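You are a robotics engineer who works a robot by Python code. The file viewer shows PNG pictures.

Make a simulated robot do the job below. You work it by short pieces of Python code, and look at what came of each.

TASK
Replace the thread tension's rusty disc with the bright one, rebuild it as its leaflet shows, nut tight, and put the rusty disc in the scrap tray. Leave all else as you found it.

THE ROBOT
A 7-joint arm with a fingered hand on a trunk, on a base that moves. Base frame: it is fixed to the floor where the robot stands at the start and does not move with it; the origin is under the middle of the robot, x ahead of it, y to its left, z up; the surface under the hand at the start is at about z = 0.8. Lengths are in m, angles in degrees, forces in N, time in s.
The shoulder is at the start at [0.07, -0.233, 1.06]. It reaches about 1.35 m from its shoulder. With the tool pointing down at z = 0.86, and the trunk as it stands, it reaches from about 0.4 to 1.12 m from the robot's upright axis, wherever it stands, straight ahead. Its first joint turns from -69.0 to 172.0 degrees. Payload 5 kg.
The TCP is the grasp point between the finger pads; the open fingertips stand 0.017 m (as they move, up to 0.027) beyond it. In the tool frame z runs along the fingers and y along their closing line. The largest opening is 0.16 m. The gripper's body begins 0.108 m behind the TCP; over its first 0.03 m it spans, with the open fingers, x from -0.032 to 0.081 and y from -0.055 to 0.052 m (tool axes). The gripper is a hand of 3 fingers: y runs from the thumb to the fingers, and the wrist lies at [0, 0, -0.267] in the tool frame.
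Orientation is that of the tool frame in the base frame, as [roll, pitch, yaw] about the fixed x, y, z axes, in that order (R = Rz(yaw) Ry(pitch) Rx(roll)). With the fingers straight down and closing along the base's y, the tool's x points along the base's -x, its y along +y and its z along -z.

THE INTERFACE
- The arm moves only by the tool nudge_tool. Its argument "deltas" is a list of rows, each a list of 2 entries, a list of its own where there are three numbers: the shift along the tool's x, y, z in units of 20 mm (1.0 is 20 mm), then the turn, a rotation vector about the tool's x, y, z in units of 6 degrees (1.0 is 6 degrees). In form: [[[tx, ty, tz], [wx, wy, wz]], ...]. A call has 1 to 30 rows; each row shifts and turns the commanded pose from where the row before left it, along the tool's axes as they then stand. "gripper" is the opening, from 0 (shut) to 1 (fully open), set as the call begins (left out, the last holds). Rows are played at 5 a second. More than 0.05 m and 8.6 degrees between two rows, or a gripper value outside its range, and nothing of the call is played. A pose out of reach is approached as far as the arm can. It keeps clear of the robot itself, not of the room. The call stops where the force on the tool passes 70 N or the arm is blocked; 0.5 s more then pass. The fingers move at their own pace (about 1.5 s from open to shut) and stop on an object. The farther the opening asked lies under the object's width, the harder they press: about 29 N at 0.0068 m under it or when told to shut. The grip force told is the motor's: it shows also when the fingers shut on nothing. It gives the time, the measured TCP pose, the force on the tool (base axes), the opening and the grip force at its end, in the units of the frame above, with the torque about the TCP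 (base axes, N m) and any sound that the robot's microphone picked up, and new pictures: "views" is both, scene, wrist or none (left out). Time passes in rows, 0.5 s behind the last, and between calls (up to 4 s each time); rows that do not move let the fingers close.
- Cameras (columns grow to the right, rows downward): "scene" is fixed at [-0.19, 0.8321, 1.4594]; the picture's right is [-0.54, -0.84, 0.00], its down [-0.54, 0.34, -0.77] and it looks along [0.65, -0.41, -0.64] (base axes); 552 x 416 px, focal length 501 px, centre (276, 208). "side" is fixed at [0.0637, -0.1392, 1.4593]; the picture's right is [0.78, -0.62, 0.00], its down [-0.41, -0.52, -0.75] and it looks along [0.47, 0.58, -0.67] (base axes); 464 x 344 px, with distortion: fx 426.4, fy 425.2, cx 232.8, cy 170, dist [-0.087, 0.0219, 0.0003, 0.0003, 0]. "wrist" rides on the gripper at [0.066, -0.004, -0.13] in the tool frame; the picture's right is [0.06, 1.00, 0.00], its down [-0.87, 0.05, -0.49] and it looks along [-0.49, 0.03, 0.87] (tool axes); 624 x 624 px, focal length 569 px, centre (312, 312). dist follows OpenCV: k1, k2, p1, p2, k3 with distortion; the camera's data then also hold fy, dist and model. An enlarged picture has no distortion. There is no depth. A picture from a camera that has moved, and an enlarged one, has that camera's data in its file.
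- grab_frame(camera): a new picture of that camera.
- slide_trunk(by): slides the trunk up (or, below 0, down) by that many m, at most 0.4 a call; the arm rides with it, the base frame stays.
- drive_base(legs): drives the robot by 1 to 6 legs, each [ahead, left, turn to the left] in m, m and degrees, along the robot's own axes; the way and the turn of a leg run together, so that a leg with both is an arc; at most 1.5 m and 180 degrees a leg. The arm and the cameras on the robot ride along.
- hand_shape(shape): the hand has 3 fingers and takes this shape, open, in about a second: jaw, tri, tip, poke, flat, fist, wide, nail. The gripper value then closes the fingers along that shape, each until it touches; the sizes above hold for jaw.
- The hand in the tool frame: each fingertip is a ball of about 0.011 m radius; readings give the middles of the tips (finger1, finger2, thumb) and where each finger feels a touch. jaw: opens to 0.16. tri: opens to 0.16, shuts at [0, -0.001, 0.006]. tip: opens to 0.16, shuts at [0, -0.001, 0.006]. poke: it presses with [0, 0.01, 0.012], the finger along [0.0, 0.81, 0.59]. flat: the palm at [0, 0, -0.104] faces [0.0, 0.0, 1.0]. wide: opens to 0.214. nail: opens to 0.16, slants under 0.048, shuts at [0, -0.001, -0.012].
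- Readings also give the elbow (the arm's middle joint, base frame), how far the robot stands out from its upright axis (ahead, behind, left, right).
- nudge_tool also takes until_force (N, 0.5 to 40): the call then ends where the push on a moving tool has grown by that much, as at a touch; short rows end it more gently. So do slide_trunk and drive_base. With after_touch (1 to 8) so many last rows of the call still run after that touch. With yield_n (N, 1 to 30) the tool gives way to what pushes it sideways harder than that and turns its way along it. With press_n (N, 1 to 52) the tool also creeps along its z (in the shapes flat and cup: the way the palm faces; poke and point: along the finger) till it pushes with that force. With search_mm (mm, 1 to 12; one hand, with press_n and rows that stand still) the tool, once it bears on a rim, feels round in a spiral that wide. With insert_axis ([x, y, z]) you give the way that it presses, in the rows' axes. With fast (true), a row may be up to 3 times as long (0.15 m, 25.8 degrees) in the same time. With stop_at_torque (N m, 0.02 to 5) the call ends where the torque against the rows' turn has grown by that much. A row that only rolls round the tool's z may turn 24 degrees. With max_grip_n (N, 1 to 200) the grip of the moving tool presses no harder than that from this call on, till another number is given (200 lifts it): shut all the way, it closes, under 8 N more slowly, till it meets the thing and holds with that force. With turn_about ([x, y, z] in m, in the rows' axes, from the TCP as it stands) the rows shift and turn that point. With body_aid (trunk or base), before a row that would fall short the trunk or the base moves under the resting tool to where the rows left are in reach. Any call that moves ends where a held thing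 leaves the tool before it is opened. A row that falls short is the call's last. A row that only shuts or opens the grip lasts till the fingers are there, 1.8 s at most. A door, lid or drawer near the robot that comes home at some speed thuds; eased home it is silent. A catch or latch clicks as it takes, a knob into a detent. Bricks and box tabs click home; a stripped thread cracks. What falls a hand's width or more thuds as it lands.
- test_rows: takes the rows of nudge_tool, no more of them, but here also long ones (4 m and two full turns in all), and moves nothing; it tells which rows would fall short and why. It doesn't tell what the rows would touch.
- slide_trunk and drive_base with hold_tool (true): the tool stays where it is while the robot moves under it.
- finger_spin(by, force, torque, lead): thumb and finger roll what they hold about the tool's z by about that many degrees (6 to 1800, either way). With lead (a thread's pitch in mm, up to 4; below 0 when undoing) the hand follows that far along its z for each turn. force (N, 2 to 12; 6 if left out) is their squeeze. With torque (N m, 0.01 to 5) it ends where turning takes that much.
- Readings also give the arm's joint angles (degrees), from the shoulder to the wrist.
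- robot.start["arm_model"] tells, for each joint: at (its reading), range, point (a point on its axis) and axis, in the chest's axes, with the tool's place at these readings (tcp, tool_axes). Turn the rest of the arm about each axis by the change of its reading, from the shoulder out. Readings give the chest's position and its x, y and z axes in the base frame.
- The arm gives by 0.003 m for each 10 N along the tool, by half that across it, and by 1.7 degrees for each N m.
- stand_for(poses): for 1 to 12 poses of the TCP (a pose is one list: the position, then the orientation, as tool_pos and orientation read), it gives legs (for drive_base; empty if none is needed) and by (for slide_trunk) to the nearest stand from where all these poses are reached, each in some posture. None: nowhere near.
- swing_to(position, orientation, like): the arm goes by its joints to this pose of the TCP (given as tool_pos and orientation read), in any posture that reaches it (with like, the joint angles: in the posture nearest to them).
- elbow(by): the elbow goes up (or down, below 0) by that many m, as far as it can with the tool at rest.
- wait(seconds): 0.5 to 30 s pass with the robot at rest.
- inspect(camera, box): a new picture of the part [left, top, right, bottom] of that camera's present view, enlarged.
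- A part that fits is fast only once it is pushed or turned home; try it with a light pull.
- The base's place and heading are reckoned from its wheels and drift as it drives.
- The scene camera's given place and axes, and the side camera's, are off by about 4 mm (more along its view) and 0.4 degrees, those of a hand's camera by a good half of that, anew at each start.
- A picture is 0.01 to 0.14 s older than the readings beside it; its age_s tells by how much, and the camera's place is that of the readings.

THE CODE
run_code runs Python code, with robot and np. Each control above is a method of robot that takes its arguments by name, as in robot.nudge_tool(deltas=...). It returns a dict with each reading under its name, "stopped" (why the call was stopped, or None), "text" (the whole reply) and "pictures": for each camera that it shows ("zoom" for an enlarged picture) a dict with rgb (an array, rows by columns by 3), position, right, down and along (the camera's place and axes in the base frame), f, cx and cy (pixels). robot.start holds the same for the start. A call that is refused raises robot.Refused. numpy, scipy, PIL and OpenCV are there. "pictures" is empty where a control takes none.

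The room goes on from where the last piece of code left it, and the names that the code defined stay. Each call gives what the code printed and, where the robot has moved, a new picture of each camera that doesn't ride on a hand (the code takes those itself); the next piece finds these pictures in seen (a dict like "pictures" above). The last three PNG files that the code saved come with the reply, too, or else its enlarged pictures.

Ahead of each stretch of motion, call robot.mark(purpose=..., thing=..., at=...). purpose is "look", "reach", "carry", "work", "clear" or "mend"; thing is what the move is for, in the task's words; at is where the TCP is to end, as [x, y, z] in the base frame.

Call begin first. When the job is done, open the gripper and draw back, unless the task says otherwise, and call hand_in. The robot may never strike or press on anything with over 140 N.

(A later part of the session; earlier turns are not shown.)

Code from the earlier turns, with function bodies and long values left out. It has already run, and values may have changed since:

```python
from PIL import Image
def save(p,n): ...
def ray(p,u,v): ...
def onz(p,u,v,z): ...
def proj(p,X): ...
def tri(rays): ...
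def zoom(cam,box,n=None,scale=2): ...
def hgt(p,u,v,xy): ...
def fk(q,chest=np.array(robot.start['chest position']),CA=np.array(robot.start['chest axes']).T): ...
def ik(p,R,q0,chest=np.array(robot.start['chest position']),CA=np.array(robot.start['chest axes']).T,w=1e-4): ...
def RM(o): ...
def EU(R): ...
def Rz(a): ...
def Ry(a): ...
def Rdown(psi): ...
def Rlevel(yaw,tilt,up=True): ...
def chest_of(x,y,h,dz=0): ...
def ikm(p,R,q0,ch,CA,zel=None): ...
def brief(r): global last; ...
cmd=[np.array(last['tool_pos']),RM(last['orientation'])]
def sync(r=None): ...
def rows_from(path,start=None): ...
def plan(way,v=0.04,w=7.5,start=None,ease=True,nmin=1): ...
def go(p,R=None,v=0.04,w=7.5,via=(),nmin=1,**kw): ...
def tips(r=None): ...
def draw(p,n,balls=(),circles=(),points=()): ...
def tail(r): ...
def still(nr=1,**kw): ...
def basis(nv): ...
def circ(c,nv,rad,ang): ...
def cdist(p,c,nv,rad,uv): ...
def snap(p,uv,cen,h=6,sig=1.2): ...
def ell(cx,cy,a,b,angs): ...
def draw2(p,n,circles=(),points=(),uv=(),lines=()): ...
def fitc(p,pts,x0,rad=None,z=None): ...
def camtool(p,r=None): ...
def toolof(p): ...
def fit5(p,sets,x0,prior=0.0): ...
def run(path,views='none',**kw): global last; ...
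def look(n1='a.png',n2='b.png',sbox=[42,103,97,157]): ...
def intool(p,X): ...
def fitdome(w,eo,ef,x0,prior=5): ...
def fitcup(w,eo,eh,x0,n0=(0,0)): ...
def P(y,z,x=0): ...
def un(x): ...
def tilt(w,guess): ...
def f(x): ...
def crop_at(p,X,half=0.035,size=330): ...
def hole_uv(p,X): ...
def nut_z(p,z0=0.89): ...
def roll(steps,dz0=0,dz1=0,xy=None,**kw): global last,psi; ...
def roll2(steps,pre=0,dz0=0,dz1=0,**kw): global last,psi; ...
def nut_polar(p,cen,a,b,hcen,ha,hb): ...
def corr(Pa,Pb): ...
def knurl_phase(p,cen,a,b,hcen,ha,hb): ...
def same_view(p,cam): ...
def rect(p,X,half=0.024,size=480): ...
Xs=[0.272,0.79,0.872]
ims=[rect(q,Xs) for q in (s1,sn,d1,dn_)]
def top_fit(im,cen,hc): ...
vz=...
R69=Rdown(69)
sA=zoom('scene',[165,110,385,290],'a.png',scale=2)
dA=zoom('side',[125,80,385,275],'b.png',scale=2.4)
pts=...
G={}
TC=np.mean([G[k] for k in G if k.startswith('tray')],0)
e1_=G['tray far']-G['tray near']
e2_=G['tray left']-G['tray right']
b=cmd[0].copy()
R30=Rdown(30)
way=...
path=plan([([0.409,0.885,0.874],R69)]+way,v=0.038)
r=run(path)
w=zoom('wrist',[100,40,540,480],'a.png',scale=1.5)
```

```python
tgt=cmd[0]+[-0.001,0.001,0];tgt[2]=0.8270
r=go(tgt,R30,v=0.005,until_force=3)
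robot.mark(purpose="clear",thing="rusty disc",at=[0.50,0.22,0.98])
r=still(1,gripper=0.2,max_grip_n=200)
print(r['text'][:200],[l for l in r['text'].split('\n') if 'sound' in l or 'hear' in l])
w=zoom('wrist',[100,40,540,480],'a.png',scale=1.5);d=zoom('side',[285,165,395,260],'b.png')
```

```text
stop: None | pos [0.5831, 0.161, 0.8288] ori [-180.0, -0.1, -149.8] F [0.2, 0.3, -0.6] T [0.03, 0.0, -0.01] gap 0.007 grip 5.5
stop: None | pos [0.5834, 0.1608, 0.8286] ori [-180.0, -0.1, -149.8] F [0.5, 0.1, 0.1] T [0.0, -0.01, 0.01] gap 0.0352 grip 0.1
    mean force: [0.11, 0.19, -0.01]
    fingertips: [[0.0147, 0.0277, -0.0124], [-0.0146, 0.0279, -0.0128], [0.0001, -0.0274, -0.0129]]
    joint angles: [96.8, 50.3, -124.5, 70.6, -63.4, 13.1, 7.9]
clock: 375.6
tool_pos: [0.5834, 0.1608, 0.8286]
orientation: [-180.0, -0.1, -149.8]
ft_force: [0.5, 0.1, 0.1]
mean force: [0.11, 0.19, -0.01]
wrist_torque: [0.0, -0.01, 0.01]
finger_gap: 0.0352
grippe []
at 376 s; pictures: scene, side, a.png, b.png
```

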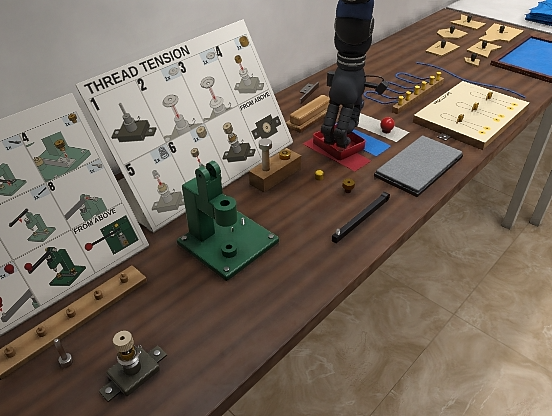

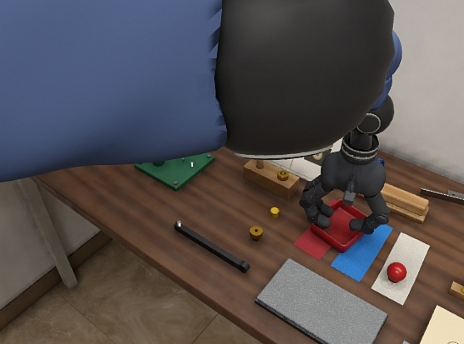

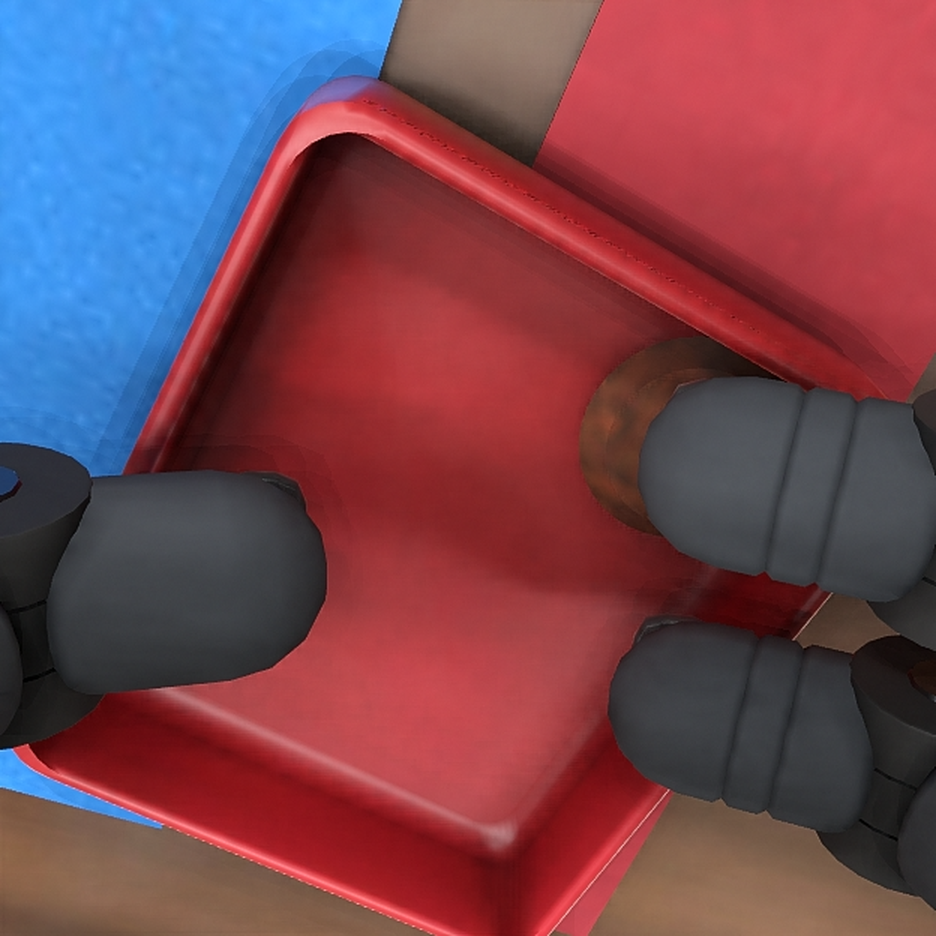

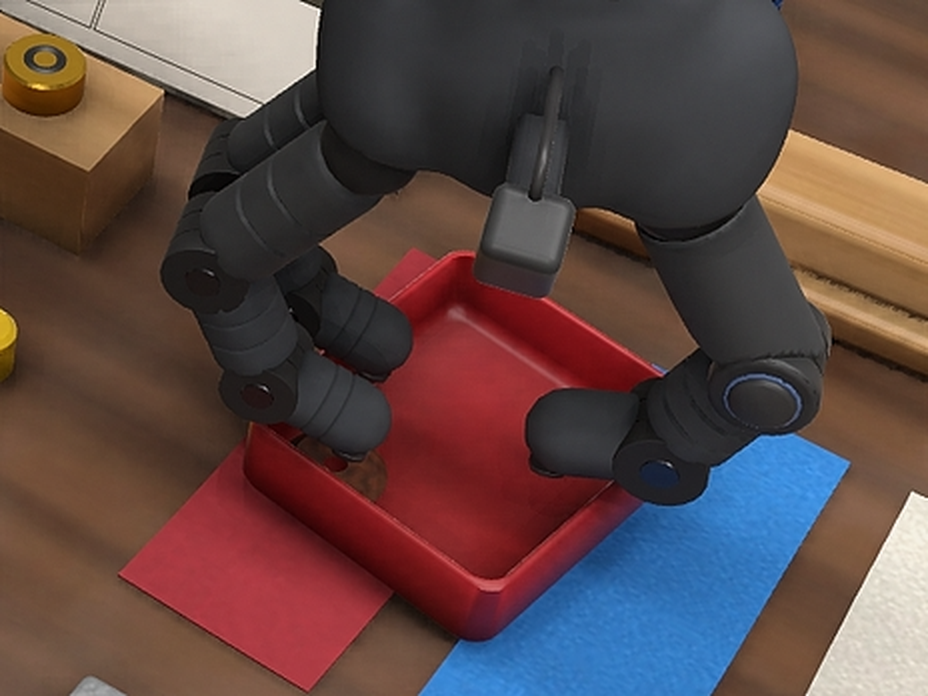

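```python
b=cmd[0].copy()
r=run([(b+[0,0,0.012],R30),(b+[-0.003,0.001,0.035],R30),(b+[-0.012,0.004,0.062],R30)])
w=zoom('wrist',[100,0,540,440],None,scale=1.2)
r=go([0.45,0.215,1.0],R30,v=0.04,gripper=1.0);tail(r)
sA=zoom('scene',[80,315,180,410],'a.png',scale=2)
wf=robot.grab_frame(camera='wrist')['pictures']['wrist']
Image.fromarray(np.hstack([np.asarray(wf['rgb']).astype(np.uint8),np.asarray(Image.fromarray(w['rgb']).resize((624,624)))])).save('b.png')
# start against now, in both fixed cameras
sc=robot.grab_frame(camera='scene')['pictures']['scene']
Image.fromarray(np.hstack([np.asarray(robot.start['pictures']['scene']['rgb']),np.asarray(sc['rgb'])]).astype(np.uint8)).resize((1656,624),Image.LANCZOS).save('c.png')
```

```text
stop: None | pos [0.57, 0.1654, 0.8908] ori [-179.9, 0.0, -149.8] F [-1.1, 0.1, 1.0] T [0.03, 0.01, -0.03] gap 0.0333 grip 0.2
stop: None | pos [0.4478, 0.2138, 1.0003] ori [-179.9, 0.0, -149.8] F [-0.7, 0.2, 0.2] T [0.02, -0.01, -0.02] gap 0.16 grip 0.0
    fingertips: [[0.0154, 0.0897, 0.0057], [-0.0157, 0.0909, 0.0065], [0.0002, -0.0924, 0.0051]]
    joint angles: [113.0, 60.6, -120.4, 100.0, -78.3, 8.7, 23.1]
at 378 s; pictures: scene, side, a.png, b.png, c.png
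```

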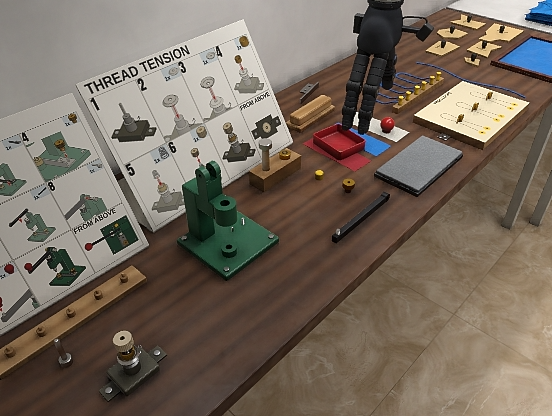

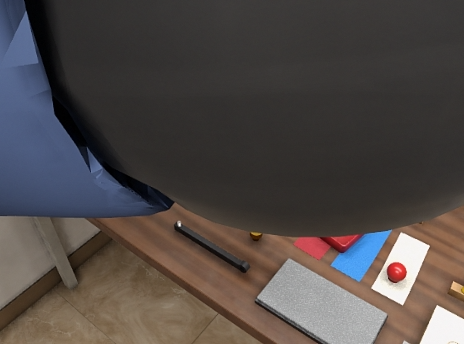

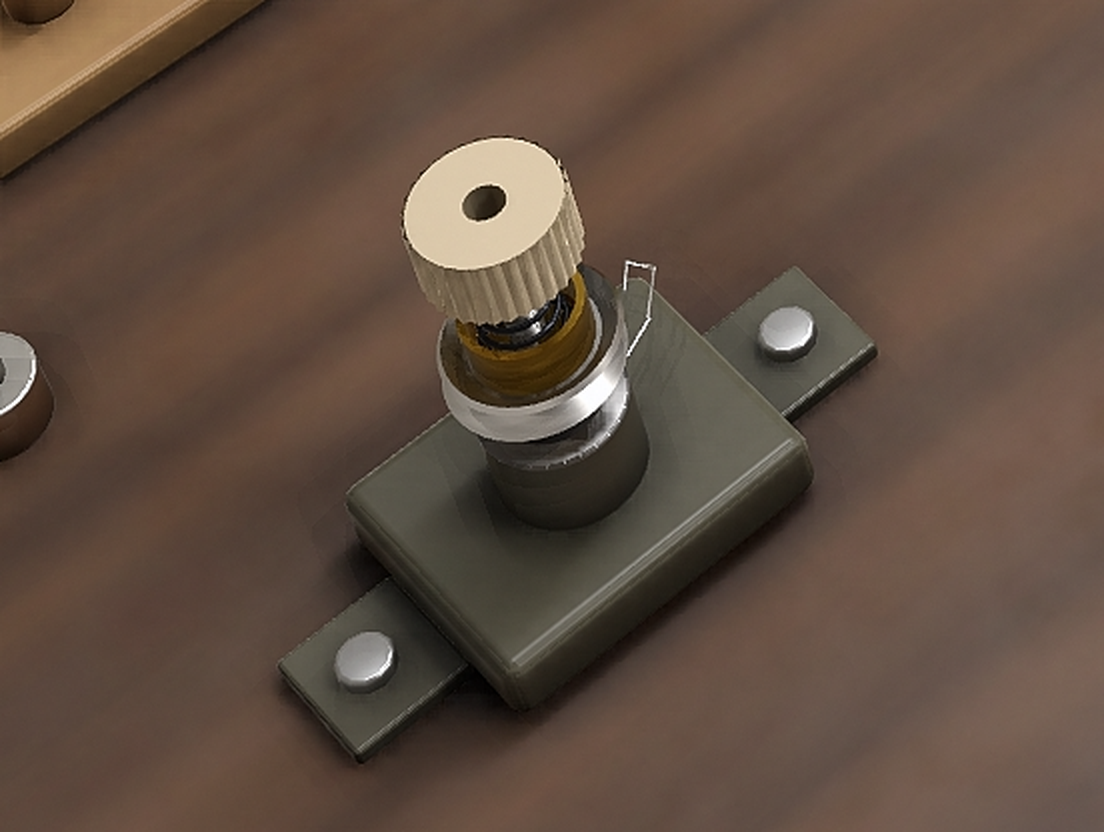

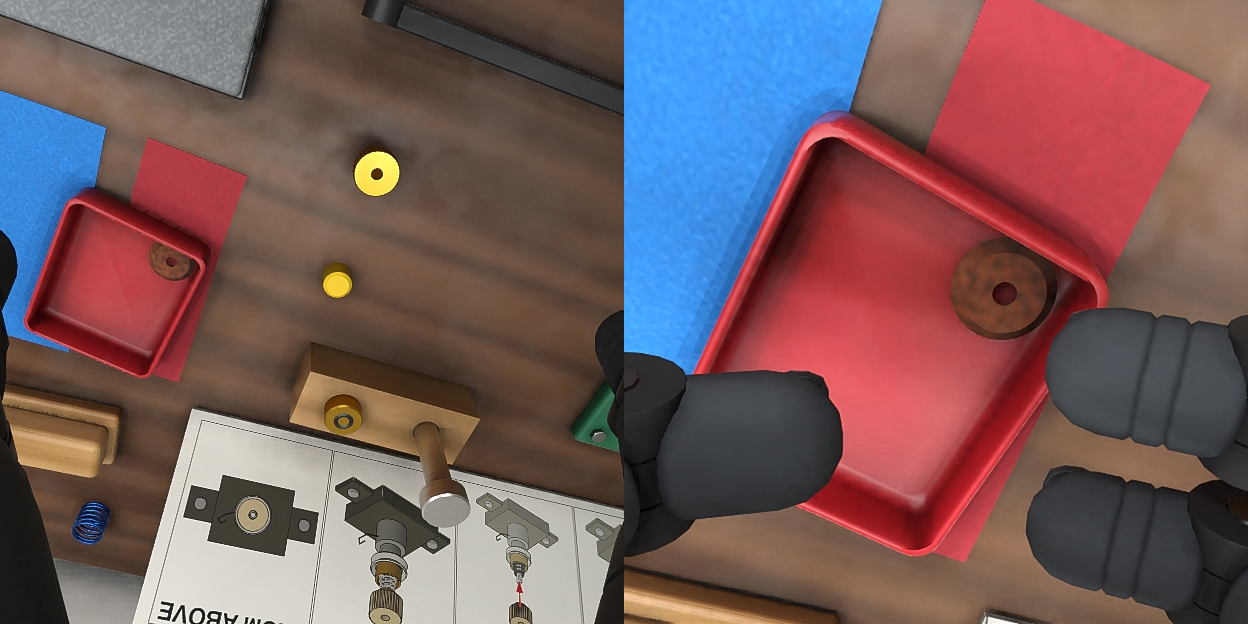

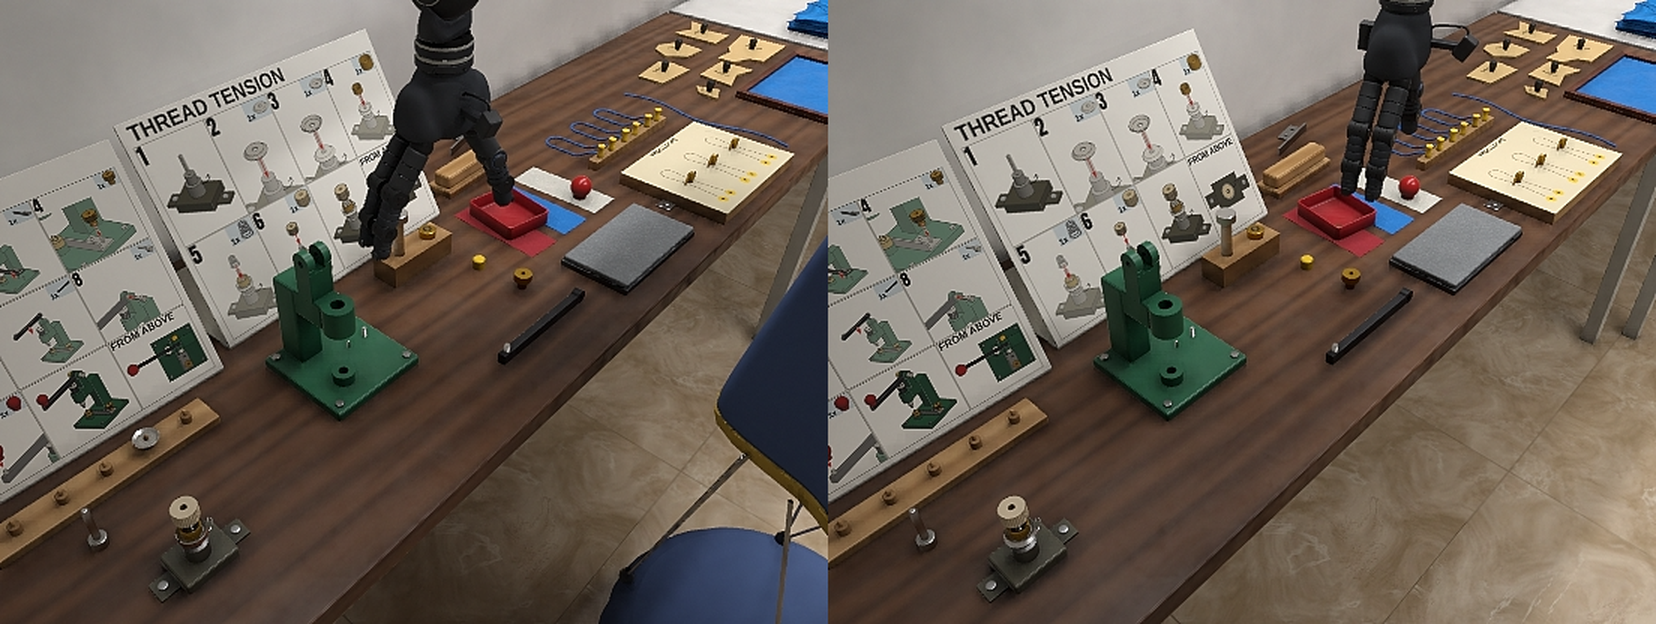

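```python
sn=zoom('scene',[108,326,148,366],'a.png',scale=1);b_=top_fit(rect(sn,Xs),(237,187),(238,185));a_=top_fit(ims[0],(237,186),(238,184))
print('nut lower than as found by mm',[round(float((b_[i][:2]-a_[i][:2])@vz/(vz@vz)),3) for i in (0,1)])
zoom('scene',[70,15,300,235],'b.png',scale=2);
```

```text
nut lower than as found by mm [0.101, 0.116]
at 378 s; pictures: a.png, b.png
```

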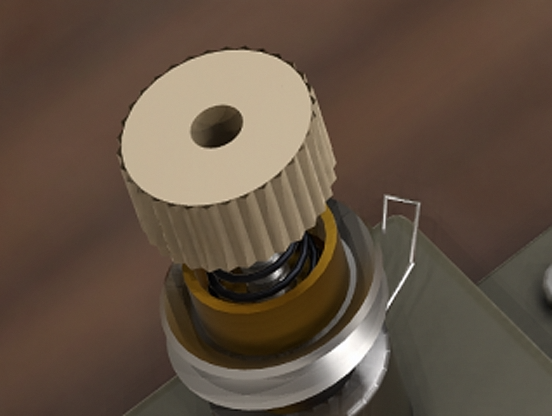

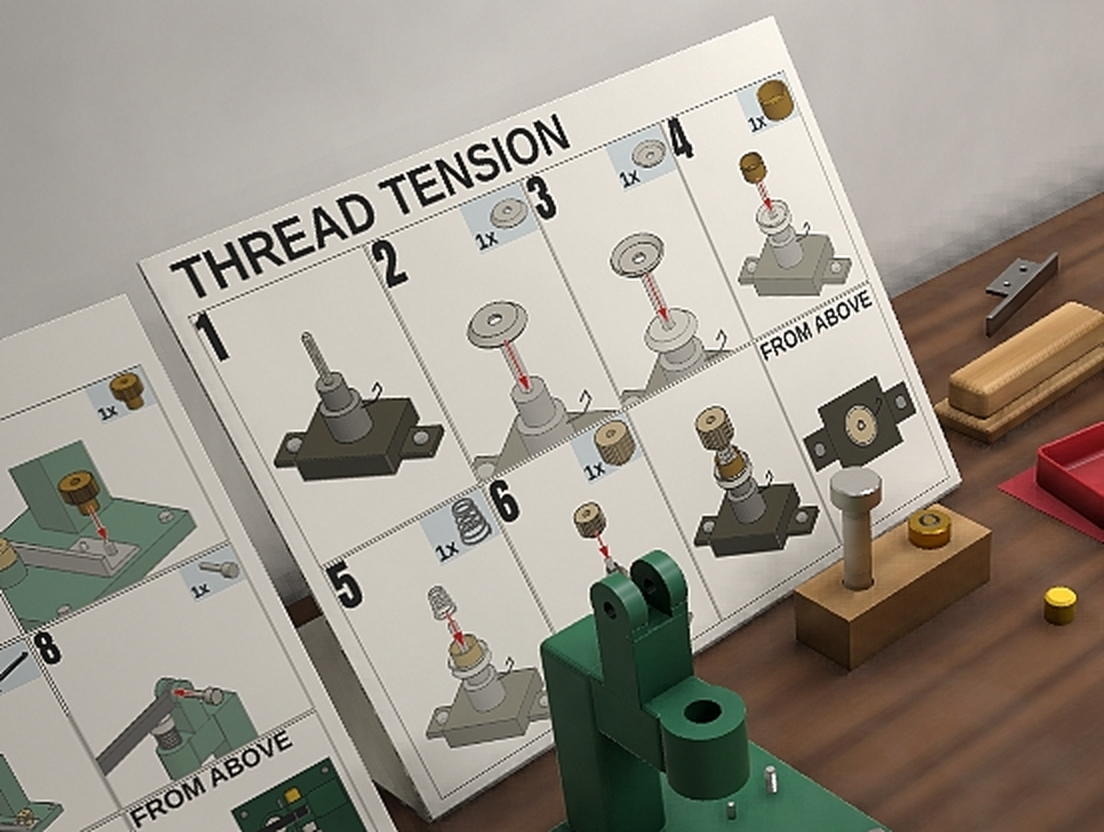

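Request:
hand_in()

```text
Handed in.
```

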